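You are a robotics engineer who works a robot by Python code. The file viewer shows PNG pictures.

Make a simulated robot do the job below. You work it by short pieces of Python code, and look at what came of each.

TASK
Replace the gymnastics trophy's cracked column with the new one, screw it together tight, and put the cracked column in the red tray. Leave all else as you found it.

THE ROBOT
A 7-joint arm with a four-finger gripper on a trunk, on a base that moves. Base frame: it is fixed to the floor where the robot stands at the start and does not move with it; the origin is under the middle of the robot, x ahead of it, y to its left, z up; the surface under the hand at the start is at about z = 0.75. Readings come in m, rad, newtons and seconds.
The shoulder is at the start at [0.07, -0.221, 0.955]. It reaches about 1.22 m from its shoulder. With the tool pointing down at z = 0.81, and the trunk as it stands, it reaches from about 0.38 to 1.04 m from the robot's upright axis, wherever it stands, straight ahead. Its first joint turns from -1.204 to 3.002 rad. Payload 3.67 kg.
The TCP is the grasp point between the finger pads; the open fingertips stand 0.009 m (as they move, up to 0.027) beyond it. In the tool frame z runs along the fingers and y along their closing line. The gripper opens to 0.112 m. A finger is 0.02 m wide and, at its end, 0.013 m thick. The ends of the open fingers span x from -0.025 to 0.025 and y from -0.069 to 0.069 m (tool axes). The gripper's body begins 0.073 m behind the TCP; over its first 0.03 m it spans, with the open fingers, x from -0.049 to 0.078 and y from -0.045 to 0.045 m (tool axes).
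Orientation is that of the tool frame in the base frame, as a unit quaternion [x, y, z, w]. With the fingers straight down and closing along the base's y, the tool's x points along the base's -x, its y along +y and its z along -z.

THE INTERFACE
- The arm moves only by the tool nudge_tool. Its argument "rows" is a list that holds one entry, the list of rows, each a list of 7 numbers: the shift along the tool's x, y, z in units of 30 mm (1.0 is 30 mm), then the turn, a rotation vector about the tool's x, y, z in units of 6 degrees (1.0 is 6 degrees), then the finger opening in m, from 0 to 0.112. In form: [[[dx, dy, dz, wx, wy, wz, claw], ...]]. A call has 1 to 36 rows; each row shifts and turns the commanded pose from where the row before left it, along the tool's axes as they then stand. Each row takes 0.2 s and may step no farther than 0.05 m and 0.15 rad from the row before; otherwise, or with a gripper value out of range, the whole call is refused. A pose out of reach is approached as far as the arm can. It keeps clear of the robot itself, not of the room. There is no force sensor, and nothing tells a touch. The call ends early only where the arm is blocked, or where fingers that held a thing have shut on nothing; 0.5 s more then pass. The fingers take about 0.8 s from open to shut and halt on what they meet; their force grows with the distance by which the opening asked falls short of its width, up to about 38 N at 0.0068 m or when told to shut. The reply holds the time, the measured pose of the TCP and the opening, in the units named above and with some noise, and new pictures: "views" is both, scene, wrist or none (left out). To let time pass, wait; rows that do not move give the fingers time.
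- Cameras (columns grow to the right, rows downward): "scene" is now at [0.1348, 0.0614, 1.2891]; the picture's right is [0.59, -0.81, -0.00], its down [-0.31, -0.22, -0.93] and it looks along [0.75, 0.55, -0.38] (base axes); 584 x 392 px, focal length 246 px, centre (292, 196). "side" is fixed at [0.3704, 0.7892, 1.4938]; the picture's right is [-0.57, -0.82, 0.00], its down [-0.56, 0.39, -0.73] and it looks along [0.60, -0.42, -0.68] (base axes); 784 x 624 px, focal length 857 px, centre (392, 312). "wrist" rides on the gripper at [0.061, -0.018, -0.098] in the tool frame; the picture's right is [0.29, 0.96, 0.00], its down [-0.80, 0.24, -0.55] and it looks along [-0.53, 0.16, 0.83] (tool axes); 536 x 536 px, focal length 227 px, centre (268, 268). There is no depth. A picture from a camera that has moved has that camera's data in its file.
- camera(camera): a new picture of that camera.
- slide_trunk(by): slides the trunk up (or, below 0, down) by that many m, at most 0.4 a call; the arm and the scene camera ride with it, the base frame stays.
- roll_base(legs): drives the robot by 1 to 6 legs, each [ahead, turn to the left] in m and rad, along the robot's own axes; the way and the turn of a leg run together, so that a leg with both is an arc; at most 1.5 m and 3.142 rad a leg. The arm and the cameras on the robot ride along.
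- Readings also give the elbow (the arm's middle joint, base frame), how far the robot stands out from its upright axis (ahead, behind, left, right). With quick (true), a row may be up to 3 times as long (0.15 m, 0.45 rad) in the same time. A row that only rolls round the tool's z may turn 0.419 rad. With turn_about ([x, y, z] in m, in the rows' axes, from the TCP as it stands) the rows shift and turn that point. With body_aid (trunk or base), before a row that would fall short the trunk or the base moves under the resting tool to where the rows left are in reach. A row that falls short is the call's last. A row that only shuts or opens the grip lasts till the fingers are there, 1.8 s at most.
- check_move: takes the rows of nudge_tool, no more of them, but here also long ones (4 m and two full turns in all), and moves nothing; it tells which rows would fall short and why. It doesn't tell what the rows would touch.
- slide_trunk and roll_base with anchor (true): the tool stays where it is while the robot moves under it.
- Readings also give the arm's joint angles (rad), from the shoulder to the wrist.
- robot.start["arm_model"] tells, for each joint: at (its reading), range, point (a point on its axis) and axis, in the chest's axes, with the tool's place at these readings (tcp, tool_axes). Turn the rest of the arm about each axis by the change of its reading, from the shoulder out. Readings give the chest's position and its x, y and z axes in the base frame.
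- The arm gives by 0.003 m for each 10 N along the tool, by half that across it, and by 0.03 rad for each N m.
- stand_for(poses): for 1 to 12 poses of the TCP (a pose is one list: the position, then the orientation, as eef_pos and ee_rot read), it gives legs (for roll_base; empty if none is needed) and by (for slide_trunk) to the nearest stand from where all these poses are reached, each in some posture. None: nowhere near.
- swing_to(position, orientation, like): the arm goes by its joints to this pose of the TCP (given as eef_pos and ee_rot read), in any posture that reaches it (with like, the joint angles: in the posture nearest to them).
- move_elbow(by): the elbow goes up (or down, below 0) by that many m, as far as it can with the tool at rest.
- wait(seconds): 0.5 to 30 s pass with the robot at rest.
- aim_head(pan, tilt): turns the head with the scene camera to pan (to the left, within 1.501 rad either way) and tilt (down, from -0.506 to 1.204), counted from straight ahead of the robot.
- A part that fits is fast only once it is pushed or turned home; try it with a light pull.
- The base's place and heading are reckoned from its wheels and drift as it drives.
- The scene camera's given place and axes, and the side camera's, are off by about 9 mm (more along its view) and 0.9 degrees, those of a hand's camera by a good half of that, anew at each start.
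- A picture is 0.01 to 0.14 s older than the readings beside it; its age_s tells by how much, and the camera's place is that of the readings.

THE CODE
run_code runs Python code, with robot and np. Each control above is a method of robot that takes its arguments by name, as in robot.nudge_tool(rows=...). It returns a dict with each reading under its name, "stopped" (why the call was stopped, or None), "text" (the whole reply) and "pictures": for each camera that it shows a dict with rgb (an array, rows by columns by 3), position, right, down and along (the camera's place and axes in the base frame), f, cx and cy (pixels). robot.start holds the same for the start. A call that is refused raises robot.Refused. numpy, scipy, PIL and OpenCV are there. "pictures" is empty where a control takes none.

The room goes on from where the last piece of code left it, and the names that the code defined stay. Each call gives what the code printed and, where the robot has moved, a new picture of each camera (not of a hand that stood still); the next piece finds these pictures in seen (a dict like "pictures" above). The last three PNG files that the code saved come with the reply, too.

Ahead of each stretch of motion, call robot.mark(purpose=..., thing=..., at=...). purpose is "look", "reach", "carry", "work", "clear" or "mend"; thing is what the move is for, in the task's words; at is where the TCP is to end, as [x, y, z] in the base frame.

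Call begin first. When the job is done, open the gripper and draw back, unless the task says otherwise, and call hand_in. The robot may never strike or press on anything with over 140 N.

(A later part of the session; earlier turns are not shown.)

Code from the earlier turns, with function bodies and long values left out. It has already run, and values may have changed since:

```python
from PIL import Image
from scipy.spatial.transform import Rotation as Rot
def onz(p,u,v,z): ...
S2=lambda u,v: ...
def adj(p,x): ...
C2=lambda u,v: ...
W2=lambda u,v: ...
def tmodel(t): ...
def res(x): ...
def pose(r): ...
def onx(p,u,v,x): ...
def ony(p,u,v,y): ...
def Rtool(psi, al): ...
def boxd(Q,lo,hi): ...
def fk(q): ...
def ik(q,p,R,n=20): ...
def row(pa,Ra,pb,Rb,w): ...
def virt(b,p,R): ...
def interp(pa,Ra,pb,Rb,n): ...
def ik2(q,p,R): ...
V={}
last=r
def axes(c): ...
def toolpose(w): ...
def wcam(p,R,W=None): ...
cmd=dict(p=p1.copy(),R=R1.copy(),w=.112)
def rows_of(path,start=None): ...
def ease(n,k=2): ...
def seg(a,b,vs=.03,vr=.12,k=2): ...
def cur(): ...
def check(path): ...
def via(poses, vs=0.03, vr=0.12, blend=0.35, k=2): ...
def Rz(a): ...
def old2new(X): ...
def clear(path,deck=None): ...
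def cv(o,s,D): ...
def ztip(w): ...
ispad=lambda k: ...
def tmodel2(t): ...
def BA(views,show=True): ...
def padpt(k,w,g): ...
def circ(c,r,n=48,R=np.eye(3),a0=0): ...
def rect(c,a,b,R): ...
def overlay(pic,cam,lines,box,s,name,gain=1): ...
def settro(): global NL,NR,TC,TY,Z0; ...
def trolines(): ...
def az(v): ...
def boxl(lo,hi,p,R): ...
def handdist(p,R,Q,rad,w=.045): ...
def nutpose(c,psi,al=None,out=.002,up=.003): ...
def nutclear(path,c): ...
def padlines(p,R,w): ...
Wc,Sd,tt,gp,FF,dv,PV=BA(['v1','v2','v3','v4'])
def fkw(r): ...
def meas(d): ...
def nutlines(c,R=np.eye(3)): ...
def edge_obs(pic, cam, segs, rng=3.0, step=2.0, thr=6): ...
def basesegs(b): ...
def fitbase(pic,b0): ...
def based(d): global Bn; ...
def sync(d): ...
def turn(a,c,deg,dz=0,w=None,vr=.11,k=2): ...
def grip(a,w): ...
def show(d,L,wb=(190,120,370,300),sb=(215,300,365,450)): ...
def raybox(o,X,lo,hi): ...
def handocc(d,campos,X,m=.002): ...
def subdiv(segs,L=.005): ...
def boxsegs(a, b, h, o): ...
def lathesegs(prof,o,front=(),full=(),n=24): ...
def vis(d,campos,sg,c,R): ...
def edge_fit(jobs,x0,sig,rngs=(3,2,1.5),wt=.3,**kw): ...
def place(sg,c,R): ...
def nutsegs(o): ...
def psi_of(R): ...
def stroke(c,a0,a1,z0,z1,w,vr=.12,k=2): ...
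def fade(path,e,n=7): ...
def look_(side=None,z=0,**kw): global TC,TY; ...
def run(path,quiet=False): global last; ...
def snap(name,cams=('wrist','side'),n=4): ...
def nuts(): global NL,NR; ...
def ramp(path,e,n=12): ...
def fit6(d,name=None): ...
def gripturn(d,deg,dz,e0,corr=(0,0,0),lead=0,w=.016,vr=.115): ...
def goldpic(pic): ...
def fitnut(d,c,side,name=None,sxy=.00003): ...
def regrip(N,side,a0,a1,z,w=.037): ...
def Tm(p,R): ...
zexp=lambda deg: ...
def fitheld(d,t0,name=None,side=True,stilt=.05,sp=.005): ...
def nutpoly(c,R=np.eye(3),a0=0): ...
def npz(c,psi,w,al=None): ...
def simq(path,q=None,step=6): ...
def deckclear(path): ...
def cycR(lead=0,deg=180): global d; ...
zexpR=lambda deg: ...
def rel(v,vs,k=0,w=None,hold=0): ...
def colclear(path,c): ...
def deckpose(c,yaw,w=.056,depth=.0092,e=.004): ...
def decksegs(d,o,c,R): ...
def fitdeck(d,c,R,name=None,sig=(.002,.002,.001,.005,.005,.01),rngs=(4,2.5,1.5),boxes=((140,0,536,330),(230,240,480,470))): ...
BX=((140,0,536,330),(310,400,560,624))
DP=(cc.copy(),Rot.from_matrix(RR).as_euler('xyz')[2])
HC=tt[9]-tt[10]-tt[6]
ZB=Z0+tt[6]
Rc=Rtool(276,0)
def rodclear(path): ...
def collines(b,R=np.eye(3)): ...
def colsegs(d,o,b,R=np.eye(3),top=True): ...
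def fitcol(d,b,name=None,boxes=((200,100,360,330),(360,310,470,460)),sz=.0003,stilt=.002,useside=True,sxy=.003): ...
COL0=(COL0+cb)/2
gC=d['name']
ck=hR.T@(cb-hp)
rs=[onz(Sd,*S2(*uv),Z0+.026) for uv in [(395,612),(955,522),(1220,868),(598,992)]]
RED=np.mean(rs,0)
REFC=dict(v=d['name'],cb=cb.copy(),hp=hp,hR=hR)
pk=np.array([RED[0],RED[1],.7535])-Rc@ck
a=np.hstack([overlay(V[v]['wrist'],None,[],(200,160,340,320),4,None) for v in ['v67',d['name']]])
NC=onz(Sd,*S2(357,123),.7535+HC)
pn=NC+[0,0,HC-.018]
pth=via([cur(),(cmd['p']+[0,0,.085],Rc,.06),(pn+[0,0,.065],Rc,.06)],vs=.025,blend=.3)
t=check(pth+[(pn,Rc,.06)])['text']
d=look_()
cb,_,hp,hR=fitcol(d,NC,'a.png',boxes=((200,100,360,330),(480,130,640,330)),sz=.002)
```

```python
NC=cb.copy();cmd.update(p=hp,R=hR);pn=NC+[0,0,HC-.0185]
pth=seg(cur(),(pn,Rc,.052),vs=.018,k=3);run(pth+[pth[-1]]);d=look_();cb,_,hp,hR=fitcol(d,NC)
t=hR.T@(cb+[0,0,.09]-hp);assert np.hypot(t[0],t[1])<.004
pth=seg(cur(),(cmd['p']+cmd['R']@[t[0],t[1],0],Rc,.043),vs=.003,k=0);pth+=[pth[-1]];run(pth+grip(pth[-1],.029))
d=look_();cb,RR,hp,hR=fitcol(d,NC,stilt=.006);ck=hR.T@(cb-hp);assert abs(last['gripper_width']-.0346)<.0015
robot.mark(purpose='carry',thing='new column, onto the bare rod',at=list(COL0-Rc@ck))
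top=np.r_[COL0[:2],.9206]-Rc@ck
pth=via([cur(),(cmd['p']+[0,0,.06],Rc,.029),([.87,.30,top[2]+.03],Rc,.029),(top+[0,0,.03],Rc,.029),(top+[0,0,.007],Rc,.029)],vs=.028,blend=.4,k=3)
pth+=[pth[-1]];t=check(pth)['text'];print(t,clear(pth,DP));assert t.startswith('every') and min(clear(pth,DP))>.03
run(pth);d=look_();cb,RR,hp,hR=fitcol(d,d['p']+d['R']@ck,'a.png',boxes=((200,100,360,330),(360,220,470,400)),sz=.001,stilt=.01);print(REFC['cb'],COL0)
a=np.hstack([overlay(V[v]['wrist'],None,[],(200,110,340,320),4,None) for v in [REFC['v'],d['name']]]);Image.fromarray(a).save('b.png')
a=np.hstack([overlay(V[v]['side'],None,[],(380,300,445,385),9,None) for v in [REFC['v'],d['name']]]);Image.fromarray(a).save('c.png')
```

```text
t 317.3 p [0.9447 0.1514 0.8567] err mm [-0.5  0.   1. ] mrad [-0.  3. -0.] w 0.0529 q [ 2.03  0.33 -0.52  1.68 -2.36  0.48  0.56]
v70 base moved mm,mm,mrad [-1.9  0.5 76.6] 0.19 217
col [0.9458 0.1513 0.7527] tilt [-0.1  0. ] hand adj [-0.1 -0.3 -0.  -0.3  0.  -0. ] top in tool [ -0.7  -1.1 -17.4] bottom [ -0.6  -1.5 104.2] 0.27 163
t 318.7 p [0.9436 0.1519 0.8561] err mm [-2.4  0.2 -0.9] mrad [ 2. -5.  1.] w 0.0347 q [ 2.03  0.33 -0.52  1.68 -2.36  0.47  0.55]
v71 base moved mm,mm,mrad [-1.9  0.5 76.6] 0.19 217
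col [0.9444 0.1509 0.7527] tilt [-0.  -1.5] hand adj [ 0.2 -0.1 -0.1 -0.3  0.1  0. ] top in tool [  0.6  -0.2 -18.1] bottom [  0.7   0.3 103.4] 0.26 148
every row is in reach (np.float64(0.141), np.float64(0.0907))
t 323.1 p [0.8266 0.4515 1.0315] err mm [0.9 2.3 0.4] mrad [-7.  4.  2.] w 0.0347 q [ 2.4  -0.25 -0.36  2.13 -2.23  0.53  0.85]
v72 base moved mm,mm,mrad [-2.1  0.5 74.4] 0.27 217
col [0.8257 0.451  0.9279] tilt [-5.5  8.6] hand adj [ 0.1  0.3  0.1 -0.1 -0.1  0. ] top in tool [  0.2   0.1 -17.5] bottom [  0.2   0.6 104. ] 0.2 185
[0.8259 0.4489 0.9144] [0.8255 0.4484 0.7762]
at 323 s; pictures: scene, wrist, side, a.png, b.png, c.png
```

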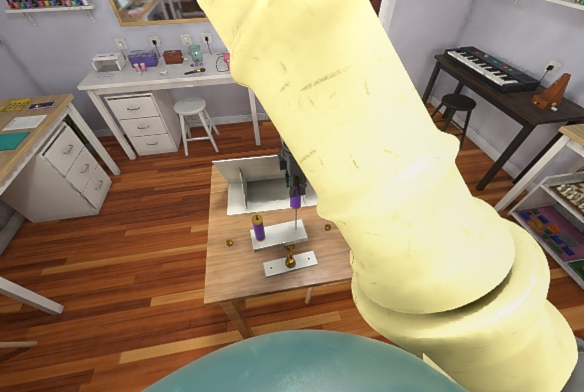

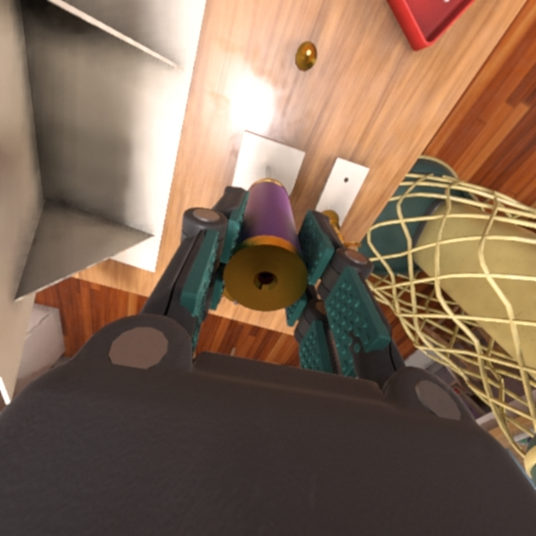

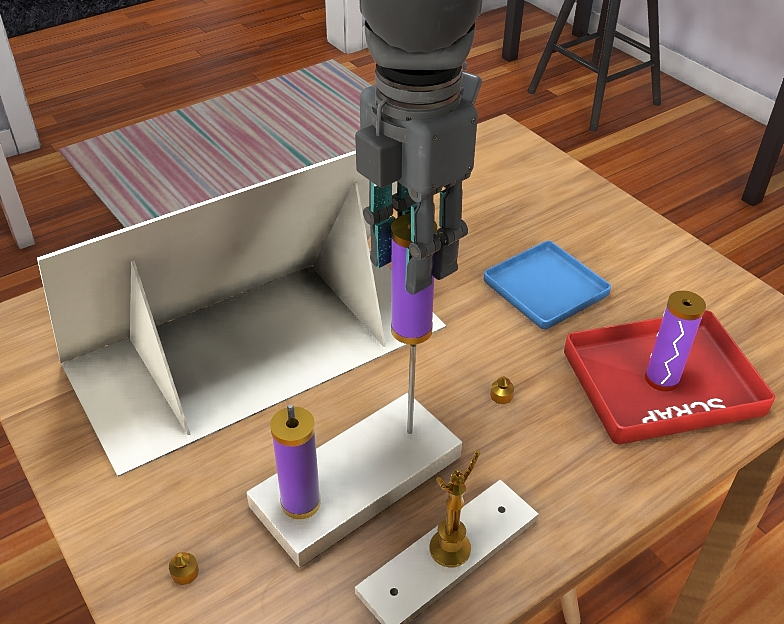

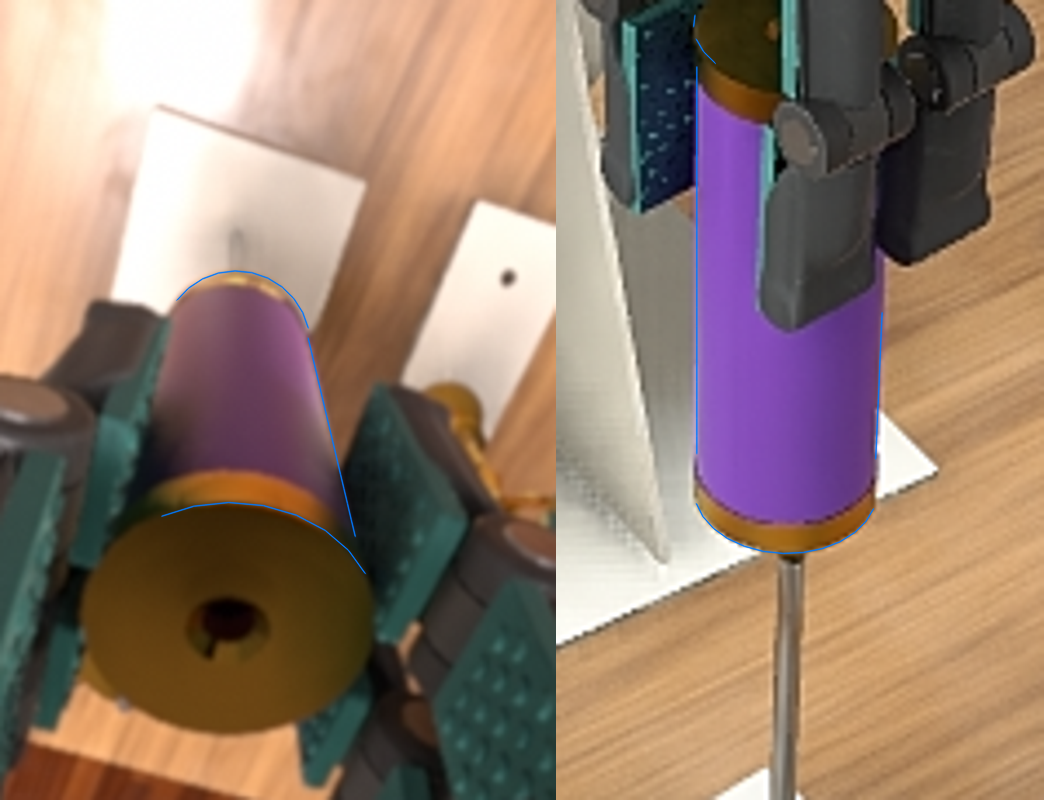

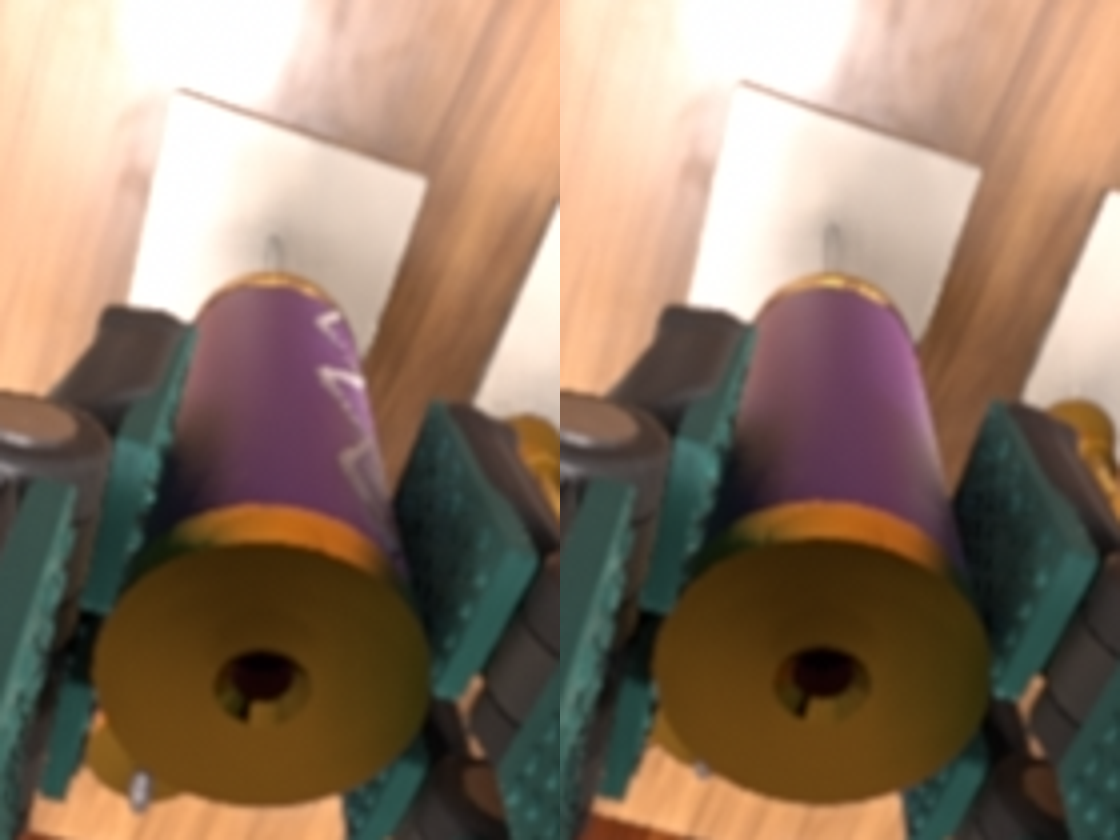

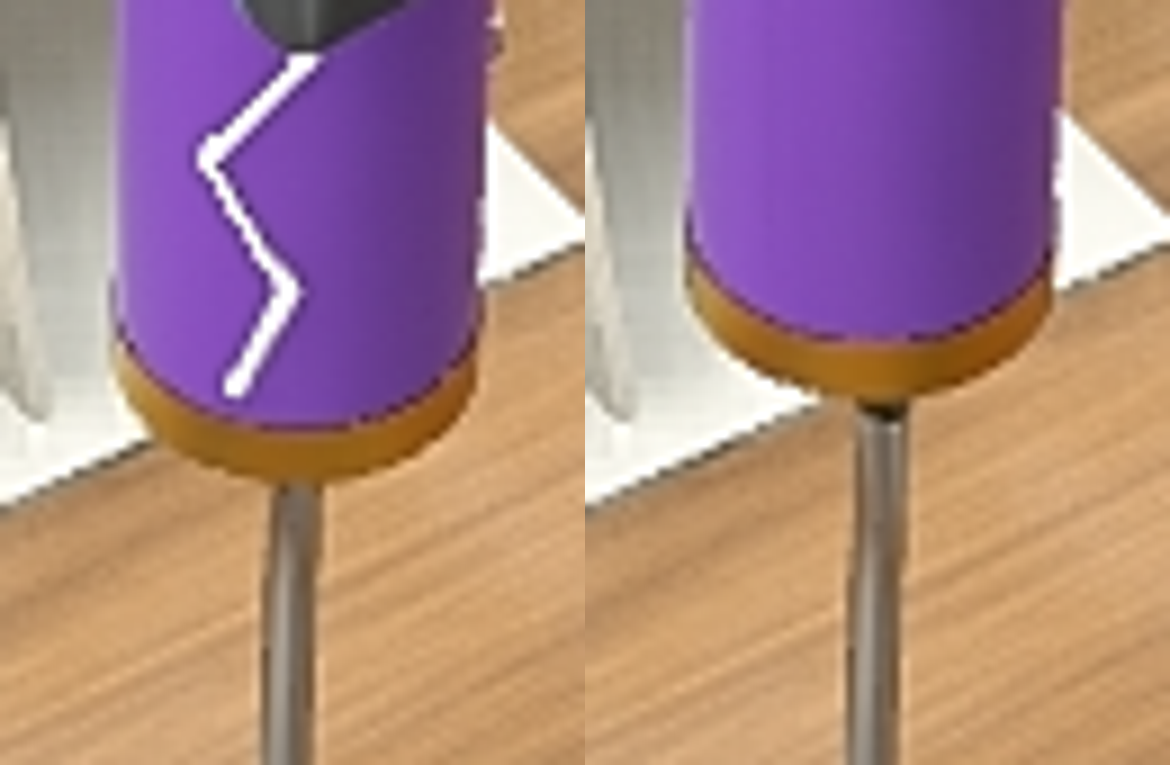

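```python
ck=hR.T@(cb-hp);ckR=hR.T@RR;cmd.update(p=hp,R=hR);RODR=(REFC['cb'][:2]+COL0[:2])/2
Rc2=Rot.from_rotvec(-.7*Rot.from_matrix(RR).as_rotvec()).as_matrix()@hR
def colp(z): return (np.r_[RODR,z]-Rc2@ck,Rc2,.029)
pth=seg(cur(),colp(.924),vs=.002,k=0);pth+=seg(pth[-1],colp(.9145),vs=.002,k=0)
run(pth);d=look_();cb,RR,hp,hR=fitcol(d,d['p']+d['R']@ck,sz=.001,stilt=.01);print(REFC['cb'],COL0)
a=np.hstack([overlay(V[v]['wrist'],None,[],(200,110,340,320),3,None) for v in ['v72',d['name']]]+[overlay(V[v]['side'],None,[],(380,300,445,390),7,None) for v in [REFC['v'],d['name']]]);Image.fromarray(a).save('c.png')
```

```text
t 325.0 p [0.8259 0.4481 1.0169] err mm [-0.2 -0.9 -1.7] mrad [ 4. -3.  1.] w 0.0347 q [ 2.38 -0.22 -0.34  2.13 -2.2   0.49  0.82]
v73 base moved mm,mm,mrad [-2.1  0.5 74.3] 0.28 217
col [0.8263 0.4479 0.9128] tilt [1.6 2.1] hand adj [ 0.1  0.1  0.1 -0.6  0.1 -0. ] top in tool [  0.2   0.  -17.5] bottom [  0.2   0.9 104.1] 0.18 178
[0.8259 0.4489 0.9144] [0.8255 0.4484 0.7762]
at 325 s; pictures: scene, wrist, side, c.png
```

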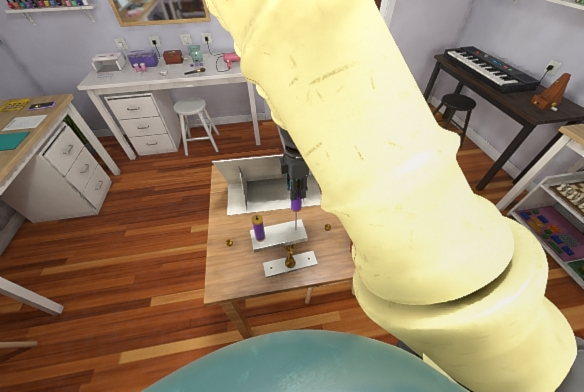

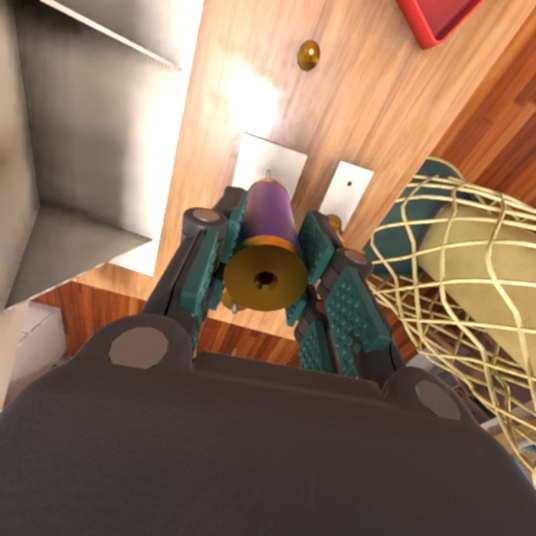

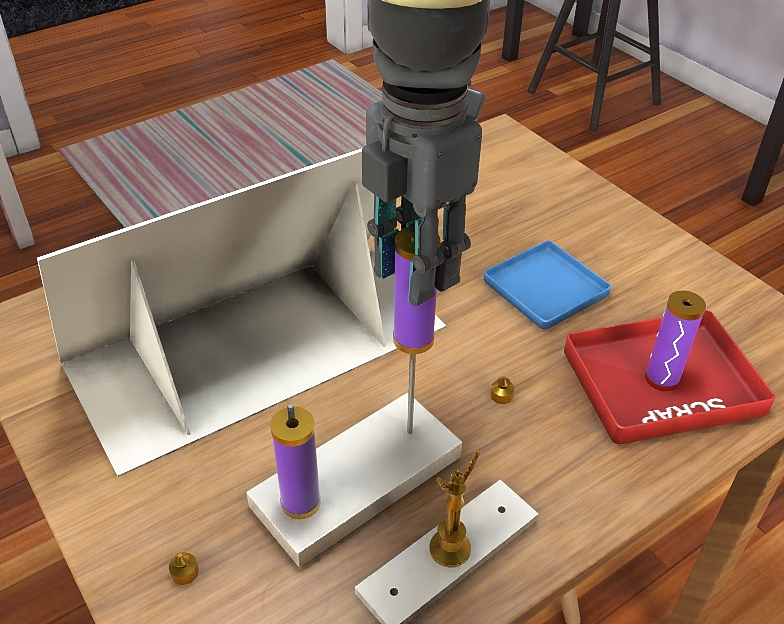

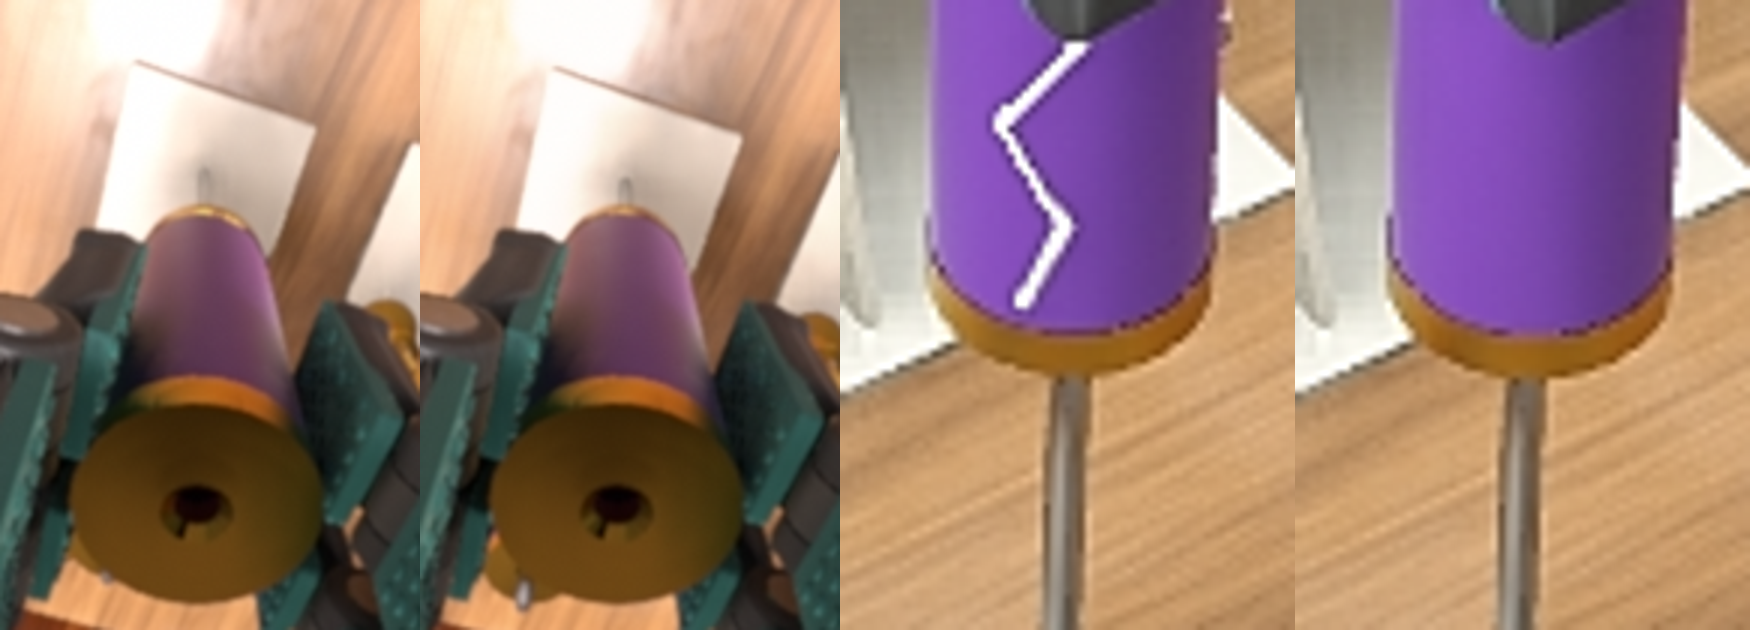

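```python
cmd.update(p=hp,R=hR);Rc2=hR;ck=hR.T@(cb-hp);RODR=COL0[:2]+[.0002,0]
pth=seg(cur(),colp(.812),vs=.011,k=3);run(pth+[pth[-1]]);d=look_();cb,RR,hp,hR=fitcol(d,d['p']+d['R']@ck,'a.png',boxes=((200,100,360,330),(360,290,470,460)),sz=.001,stilt=.01);print(cb+RR@[0,0,HC],COL0)
```

```text
t 327.9 p [0.8251 0.4483 0.9164] err mm [-0.9 -0.1  0.3] mrad [-1. -0.  0.] w 0.0347 q [ 2.22 -0.09 -0.25  2.08 -2.12  0.29  0.72]
v74 base moved mm,mm,mrad [-2.2  0.6 73.4] 0.28 216
col [0.8256 0.4485 0.8128] tilt [ 4.9 -0.3] hand adj [ 0.   0.1  0.1 -0.4  0.1 -0. ] top in tool [  0.2   0.  -17.2] bottom [ -0.1   0.6 104.4] 0.18 161
[0.8256 0.4479 0.9344] [0.8255 0.4484 0.7762]
at 328 s; pictures: scene, wrist, side, a.png
```

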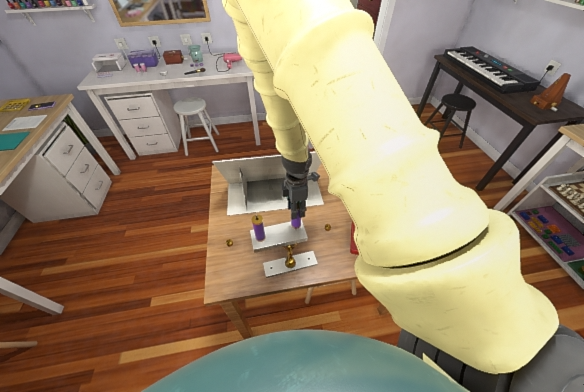

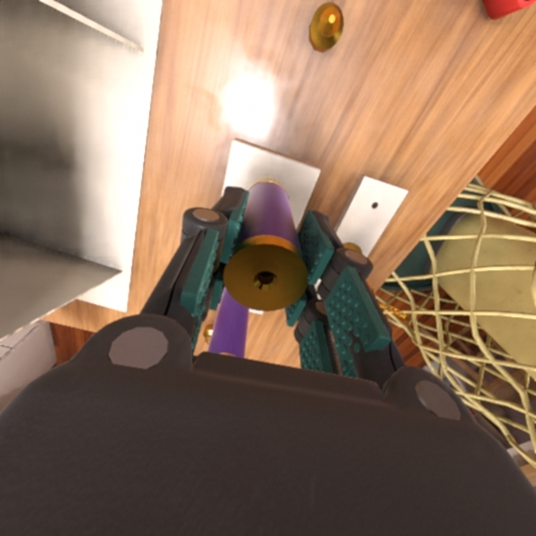

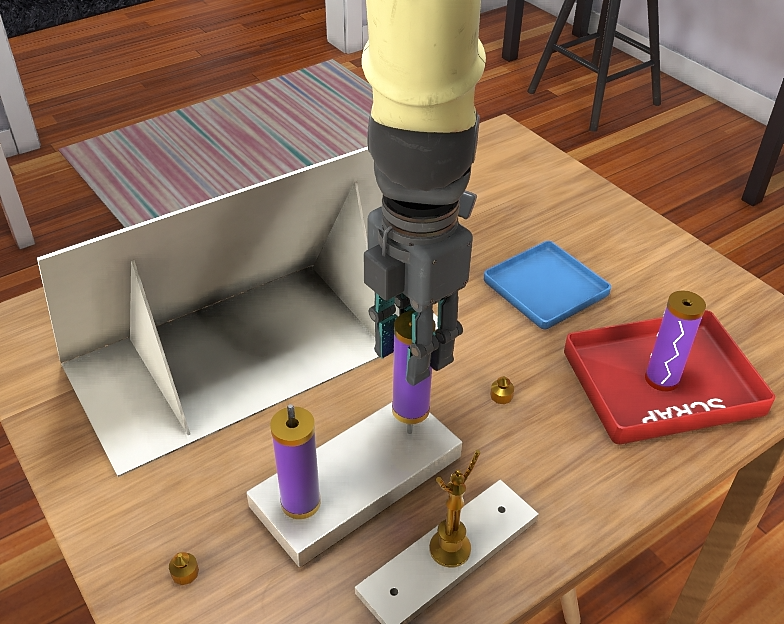

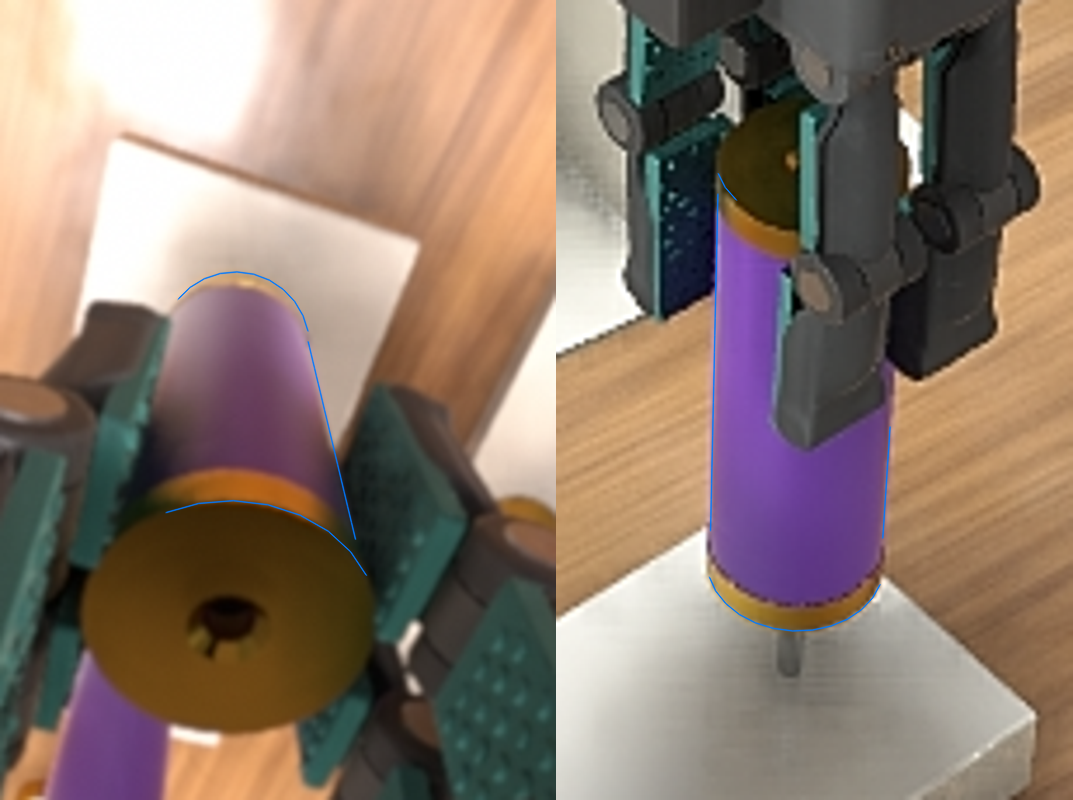

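```python
z0=cb[2];run(rel([0,.0003,-.018],.003));assert abs(cmd['p'][2]-cmd['tp'][2])<.0025
run(rel([0,0,-(z0-.018-ZB)-.0015],.004,1,hold=1));d=look_();cb,RR,hp,hR=fitcol(d,d['p']+d['R']@ck,'a.png',boxes=((200,100,360,330),(360,290,470,460)),sz=.001,stilt=.01)
a=np.hstack([overlay(V[v]['wrist'],None,[],(200,120,340,330),3,None) for v in [gC,d['name']]]+[overlay(V[v]['side'],None,[],(380,370,445,460),7,None) for v in [gC,d['name']]]);Image.fromarray(a).save('c.png')
```

```text
t 329.6 p [0.8257 0.4481 0.8988] err mm [ 0.  -0.3 -0.3] mrad [-0.  0. -1.] w 0.0347 q [ 2.19 -0.06 -0.23  2.07 -2.11  0.26  0.7 ]
t 331.3 p [0.8249 0.4483 0.8807] err mm [-0.8  0.2  2. ] mrad [ 3.  1. -2.] w 0.0347 q [ 2.16 -0.03 -0.21  2.05 -2.09  0.23  0.67]
v75 base moved mm,mm,mrad [-2.2  0.6 72.8] 0.3 215
col [0.8253 0.448  0.7769] tilt [1.  1.3] hand adj [ 0.  -0.   0.  -0.4  0.  -0. ] top in tool [  0.   -0.1 -17.6] bottom [  0.6   0.6 104. ] 0.21 165
at 331 s; pictures: scene, wrist, side, a.png, c.png
```

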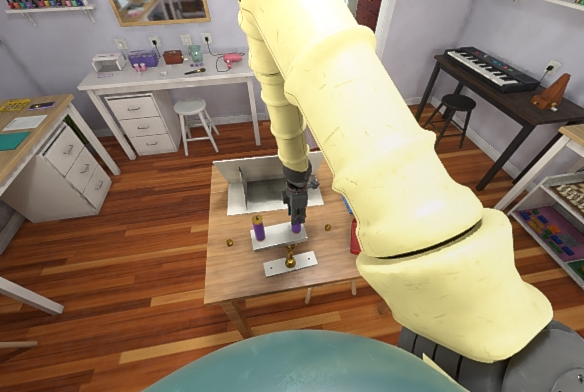

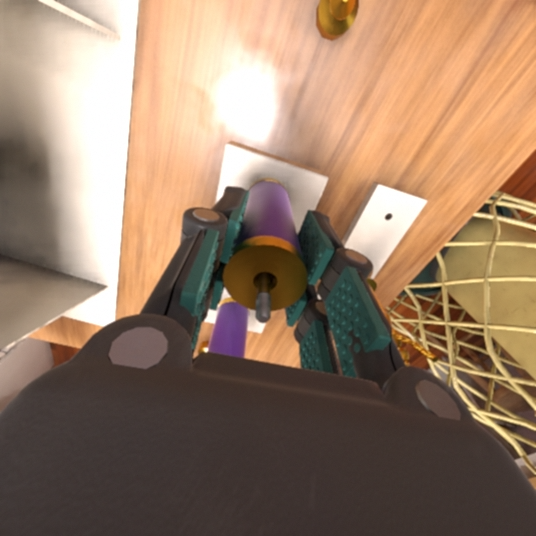

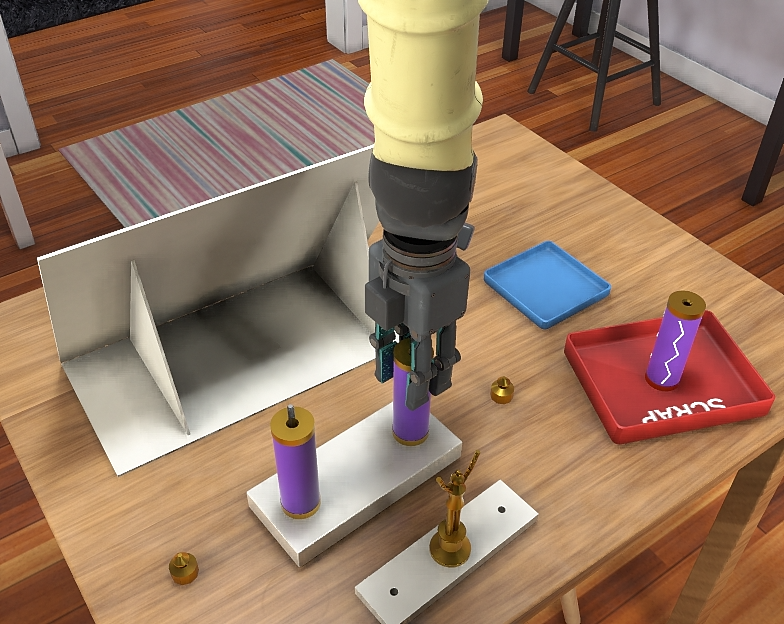

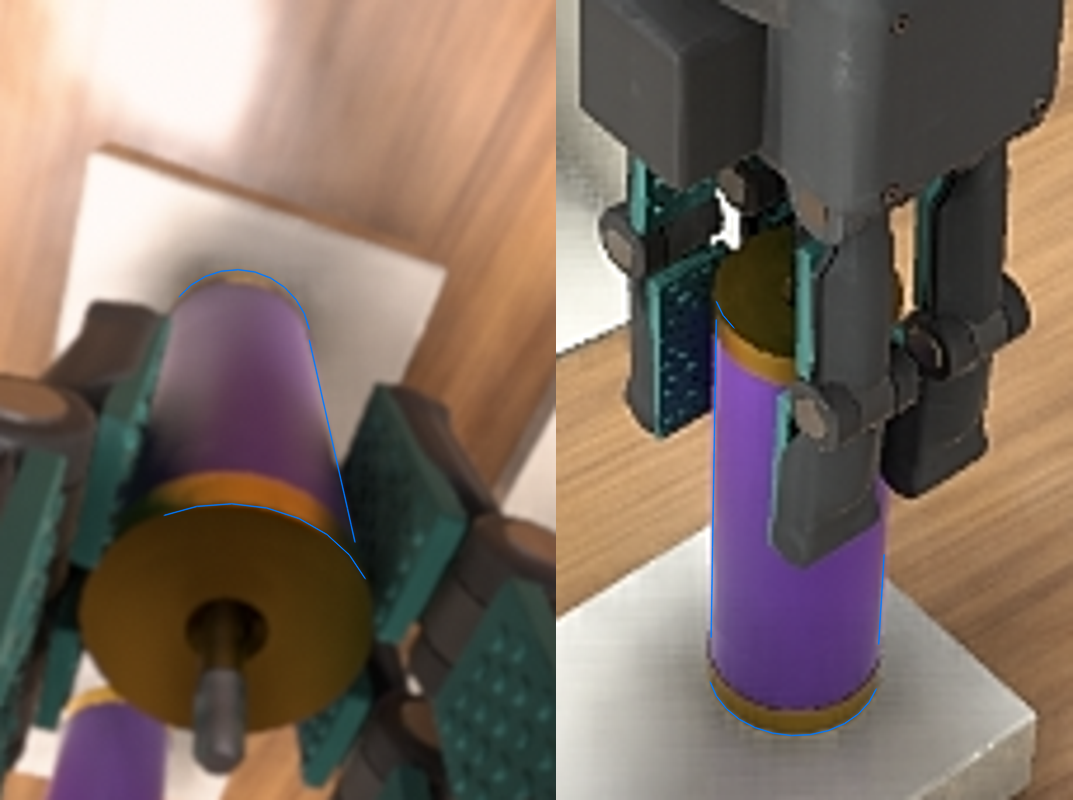

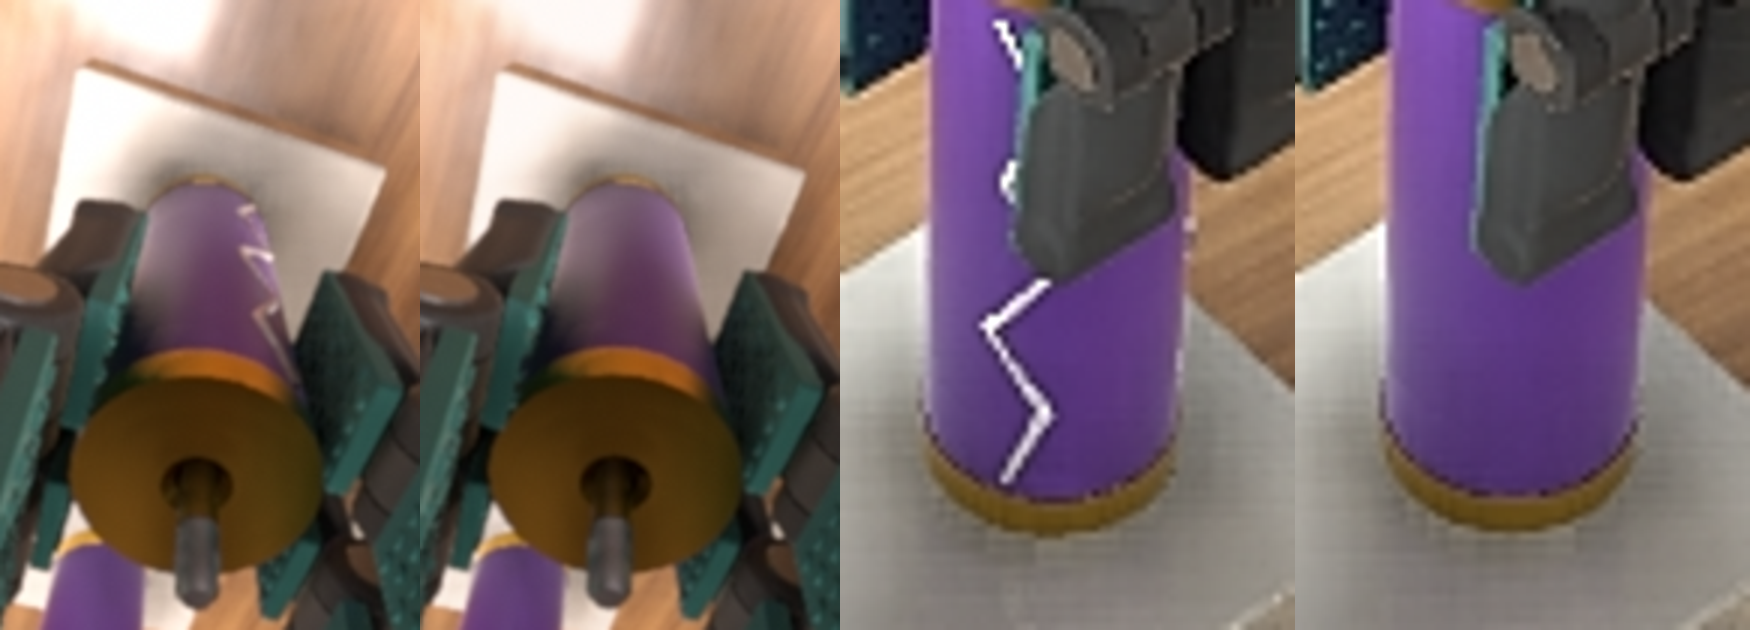

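```python
robot.mark(purpose='clear',thing='new column',at=list(cmd['p']+[0,0,.1]))
g=deckpose(*DP,.07);pre=(g[0]+Rz(DP[1])@[0,-.018,.024],g[1],.07);g0=grip(cur(),.06)
pth=via([g0[0],(cmd['p']+[0,0,.10],Rc,.06),([.755,.385,.96],Rtool(276,25),.068),(g[0]+Rz(DP[1])@[0,-.085,.065],g[1],.07),pre],vs=.028)
t=check(pth+[g])['text'];print(t,clear(pth,DP),rodclear(pth),len(pth));assert t.startswith('every') and clear(pth,DP)[0]>.012 and rodclear(pth)>.007
run(g0);robot.mark(purpose='reach',thing='top deck of the trophy',at=list(g[0]))
run(pth);d=look_();cc,RR,hp,hR=fitdeck(d,DP[0],Rz(DP[1]),boxes=BX);yaw=Rot.from_matrix(RR).as_euler('xyz')[2]
cmd.update(p=hp,R=hR)
pth=seg(cur(),deckpose(cc,yaw,.066,depth=.0085),vs=.008,k=2);run(pth+[pth[-1]]);d=look_();cc,RR,hp,hR=fitdeck(d,cc,Rz(yaw),'a.png',boxes=BX)
print(Rot.from_matrix(hR@deckpose(cc,Rot.from_matrix(RR).as_euler('xyz')[2])[1].T).as_rotvec()*1e3)
a=np.hstack([overlay(V[v]['side'],None,[],(240,325,470,570),3.4,None) for v in ['v61',d['name']]]);Image.fromarray(a).save('c.png')
```

```text
every row is in reach (np.float64(0.0224), np.float64(0.1232)) 0.0099 16
t 332.1 p [0.8237 0.4467 0.8793] err mm [-1.6 -1.4 -1.6] mrad [-9.  3.  1.] w 0.0599 q [ 2.16 -0.04 -0.22  2.05 -2.09  0.23  0.68]
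t 335.8 p [0.7019 0.4663 0.8107] err mm [ 2.9  1.3 -1.4] mrad [ 1. -2. -1.] w 0.069 q [ 1.93  0.77  0.06  2.1  -1.87  0.49 -0.2 ]
v76 base moved mm,mm,mrad [-1.7  0.6 80.9] 0.29 207
deck [0.696  0.4901 0.7619] rpy mrad [  2.9   2.3 113.7] hand adj [-1.  -0.3 -0.4 -0.7  0.3  0.4] corner in deck [  2.  -21.8  12.9] 0.14 480
t 337.3 p [0.6964 0.4837 0.7881] err mm [-0.4  0.8 -0.7] mrad [ 2. -0.  1.] w 0.0658 q [ 1.86  0.77  0.13  2.08 -1.81  0.47 -0.26]
v77 base moved mm,mm,mrad [-1.9  0.5 77.6] 0.2 213
deck [0.6963 0.4899 0.7612] rpy mrad [  2.2  -0.6 113.6] hand adj [-0.8 -0.3 -0.  -0.5  0.4  0.3] corner in deck [-1.8 -3.6 -8.8] 0.13 358
[2.4597 0.2757 1.3383]
at 337 s; pictures: scene, wrist, side, a.png, c.png
```

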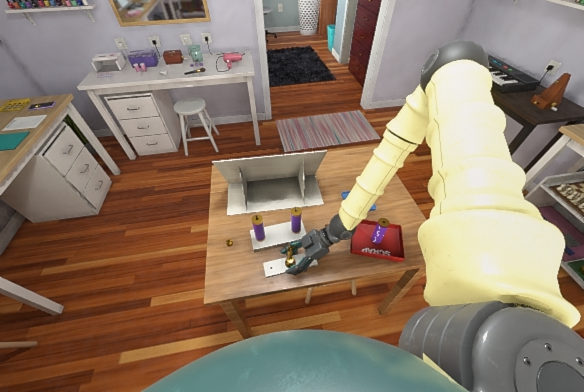

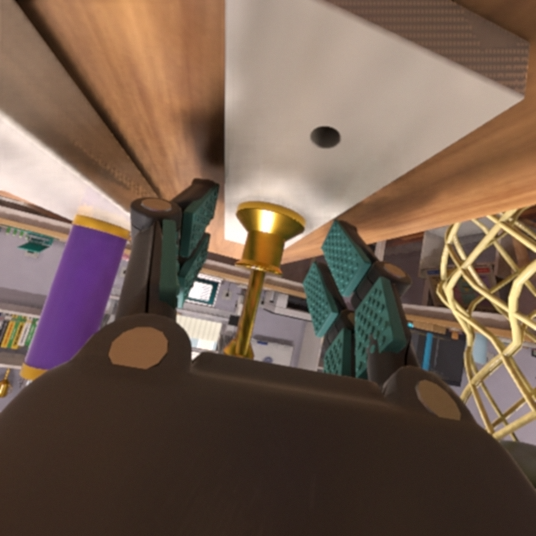

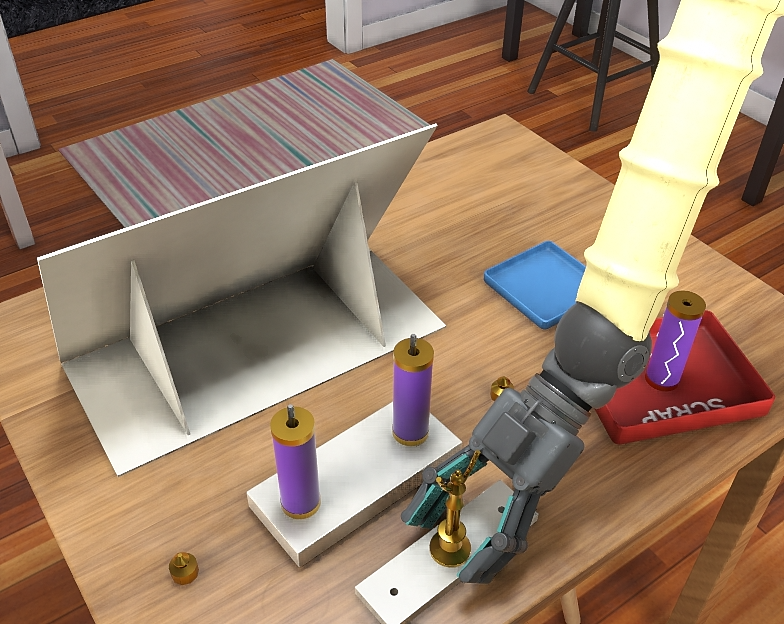

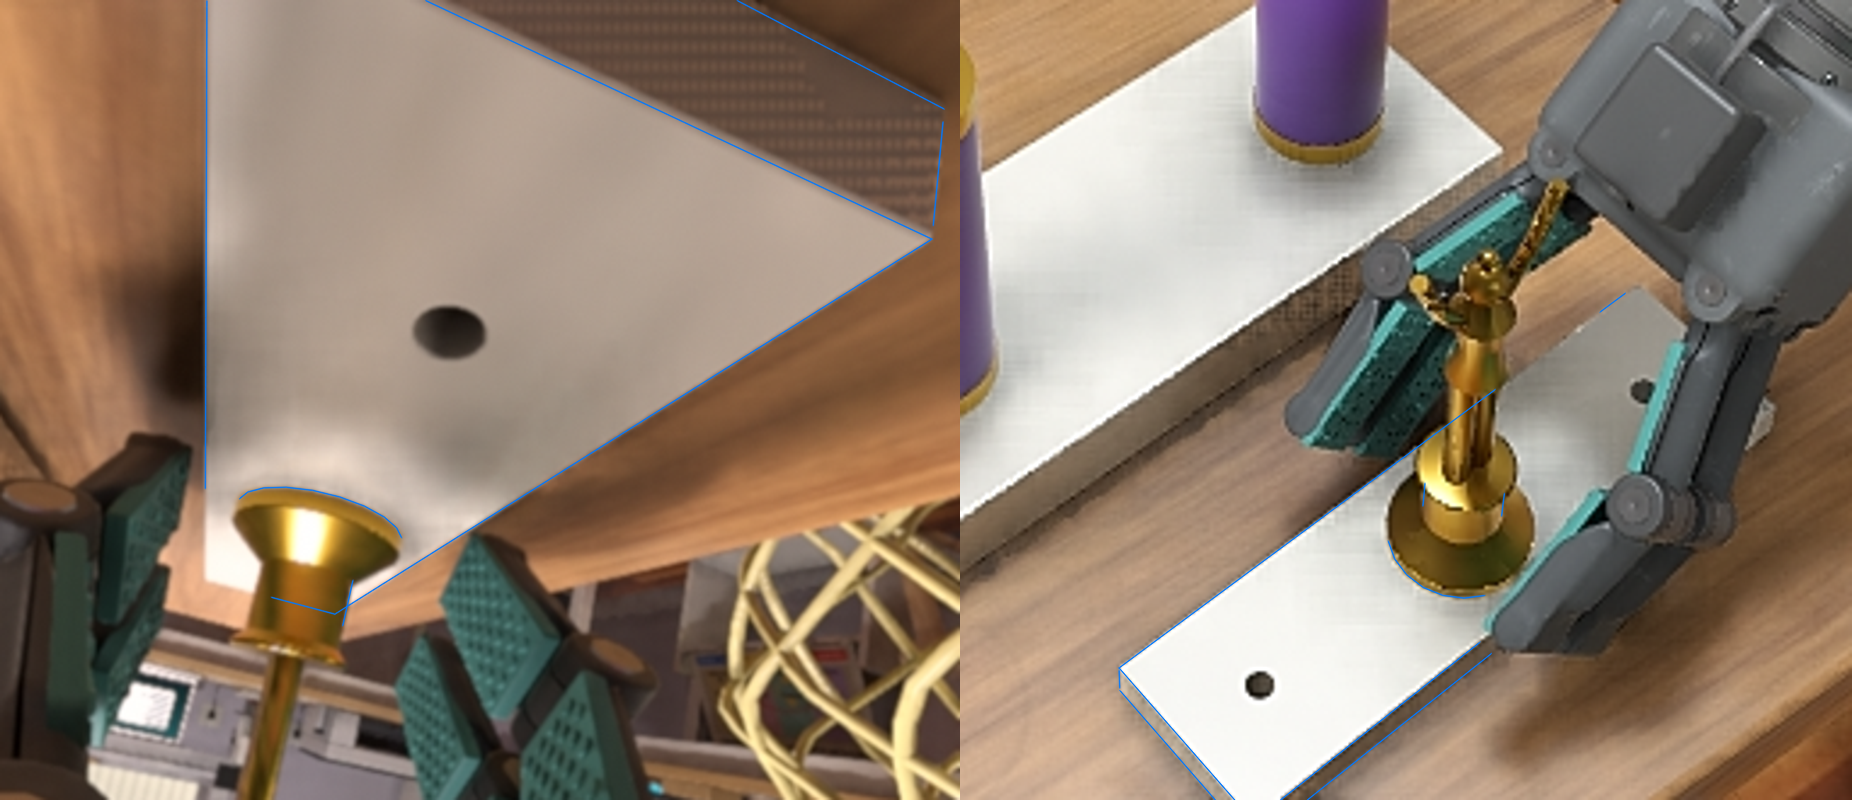

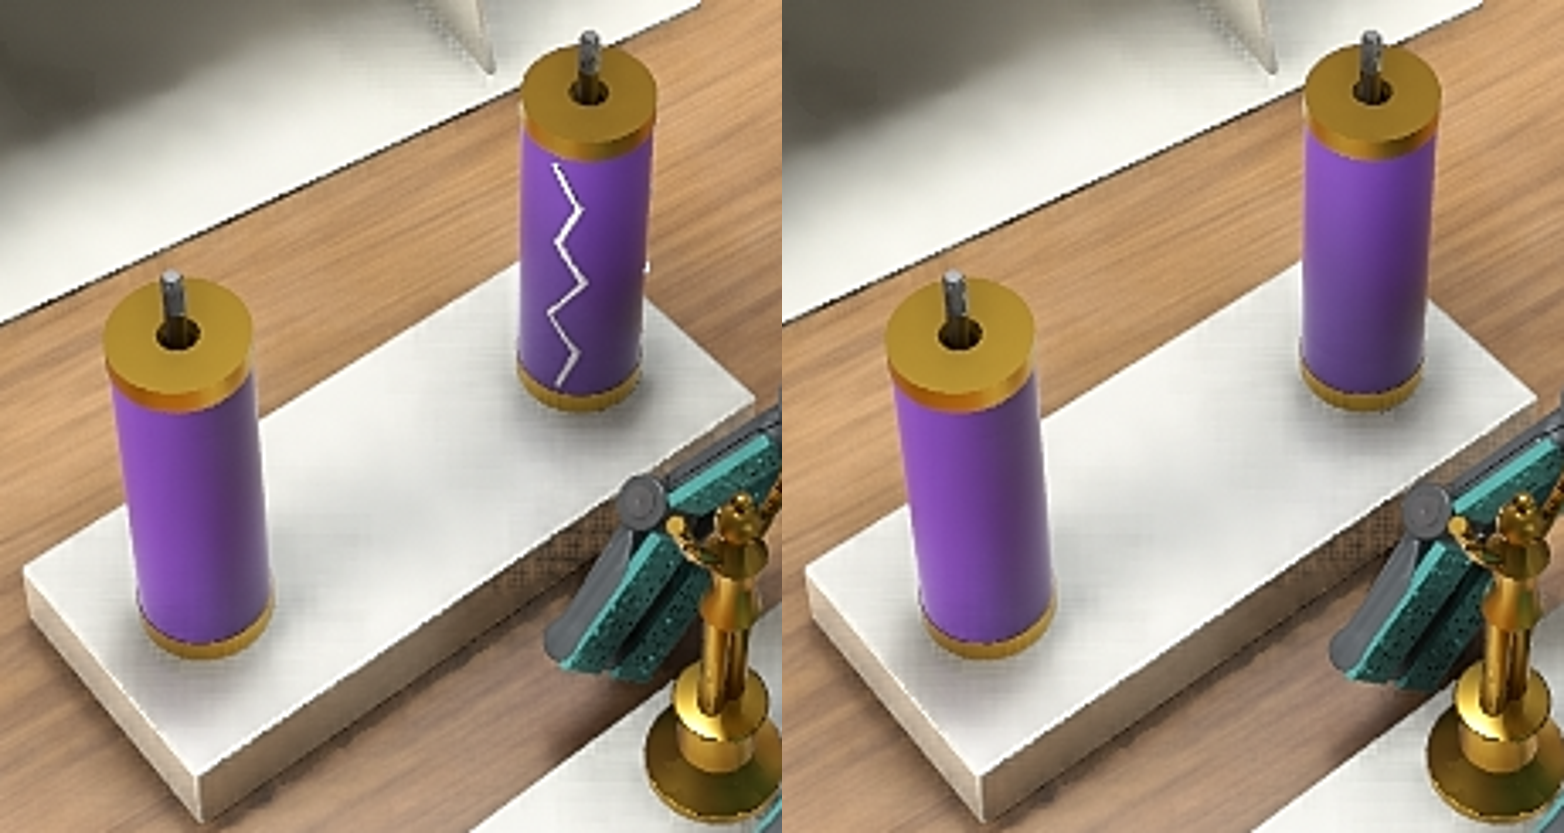

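```python
pth=rel(Rz(yaw)@[.0012,0,0],.002,w=.061);run(pth+grip(pth[-1],.046))
d=look_();cc,RR,hp,hR=fitdeck(d,cc,RR,boxes=BX);dk=(hR.T@(cc-hp),hR.T@RR);assert abs(last['gripper_width']-.0539)<.001
Rt=Rot.from_euler('xyz',[.0035,.0037,.1065]).as_matrix();CT=np.array([.8178,.5186,.9093])
def dpose(dz): 
    R=Rt@dk[1].T;return (CT+[0,0,dz]-R@dk[0],R,.046)
robot.mark(purpose='carry',thing='top deck, onto the two rods',at=list(dpose(0)[0]))
hi=dpose(.048)
pth=via([cur(),([cmd['p'][0],cmd['p'][1]+.01,hi[0][2]],hi[1],.046),hi,dpose(.028)],vs=.02,blend=.35,k=3);pth+=[pth[-1]]
t=check(pth)['text'];print(t,len(pth));assert t.startswith('every')
run(pth);d=look_();cc,RR,hp,hR=fitdeck(d,d['p']+d['R']@dk[0],d['R']@dk[1],'a.png');print((cc-CT)*1e3)
```

```text
t 338.2 p [0.6971 0.4836 0.7877] err mm [-0.2  0.4 -0.1] mrad [ 1.  1. -0.] w 0.0538 q [ 1.86  0.76  0.12  2.08 -1.82  0.48 -0.25]
v78 base moved mm,mm,mrad [-1.9  0.6 77.7] 0.18 215
deck [0.6957 0.4898 0.7612] rpy mrad [  4.9   1.1 113.4] hand adj [-0.7  0.3 -0.5 -0.6 -0.   0.3] corner in deck [ 0.  -3.1 -9.1] 0.17 433
every row is in reach 21
t 342.5 p [0.8203 0.5131 0.9658] err mm [1.7 0.9 2.2] mrad [-3. -2.  3.] w 0.0538 q [ 2.26  0.5  -0.07  2.05 -2.02  0.68  0.3 ]
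v79 base moved mm,mm,mrad [-2.2 -0.6 71.6] 0.21 209
deck [0.8189 0.5187 0.9392] rpy mrad [ -0.1   4.4 111.9] hand adj [-0.9 -0.  -0.6 -0.6 -0.2  0.6] corner in deck [ 0.2 -3.  -9.1] 0.11 473
[ 1.1118  0.0545 29.8859]
at 343 s; pictures: scene, wrist, side, a.png
```

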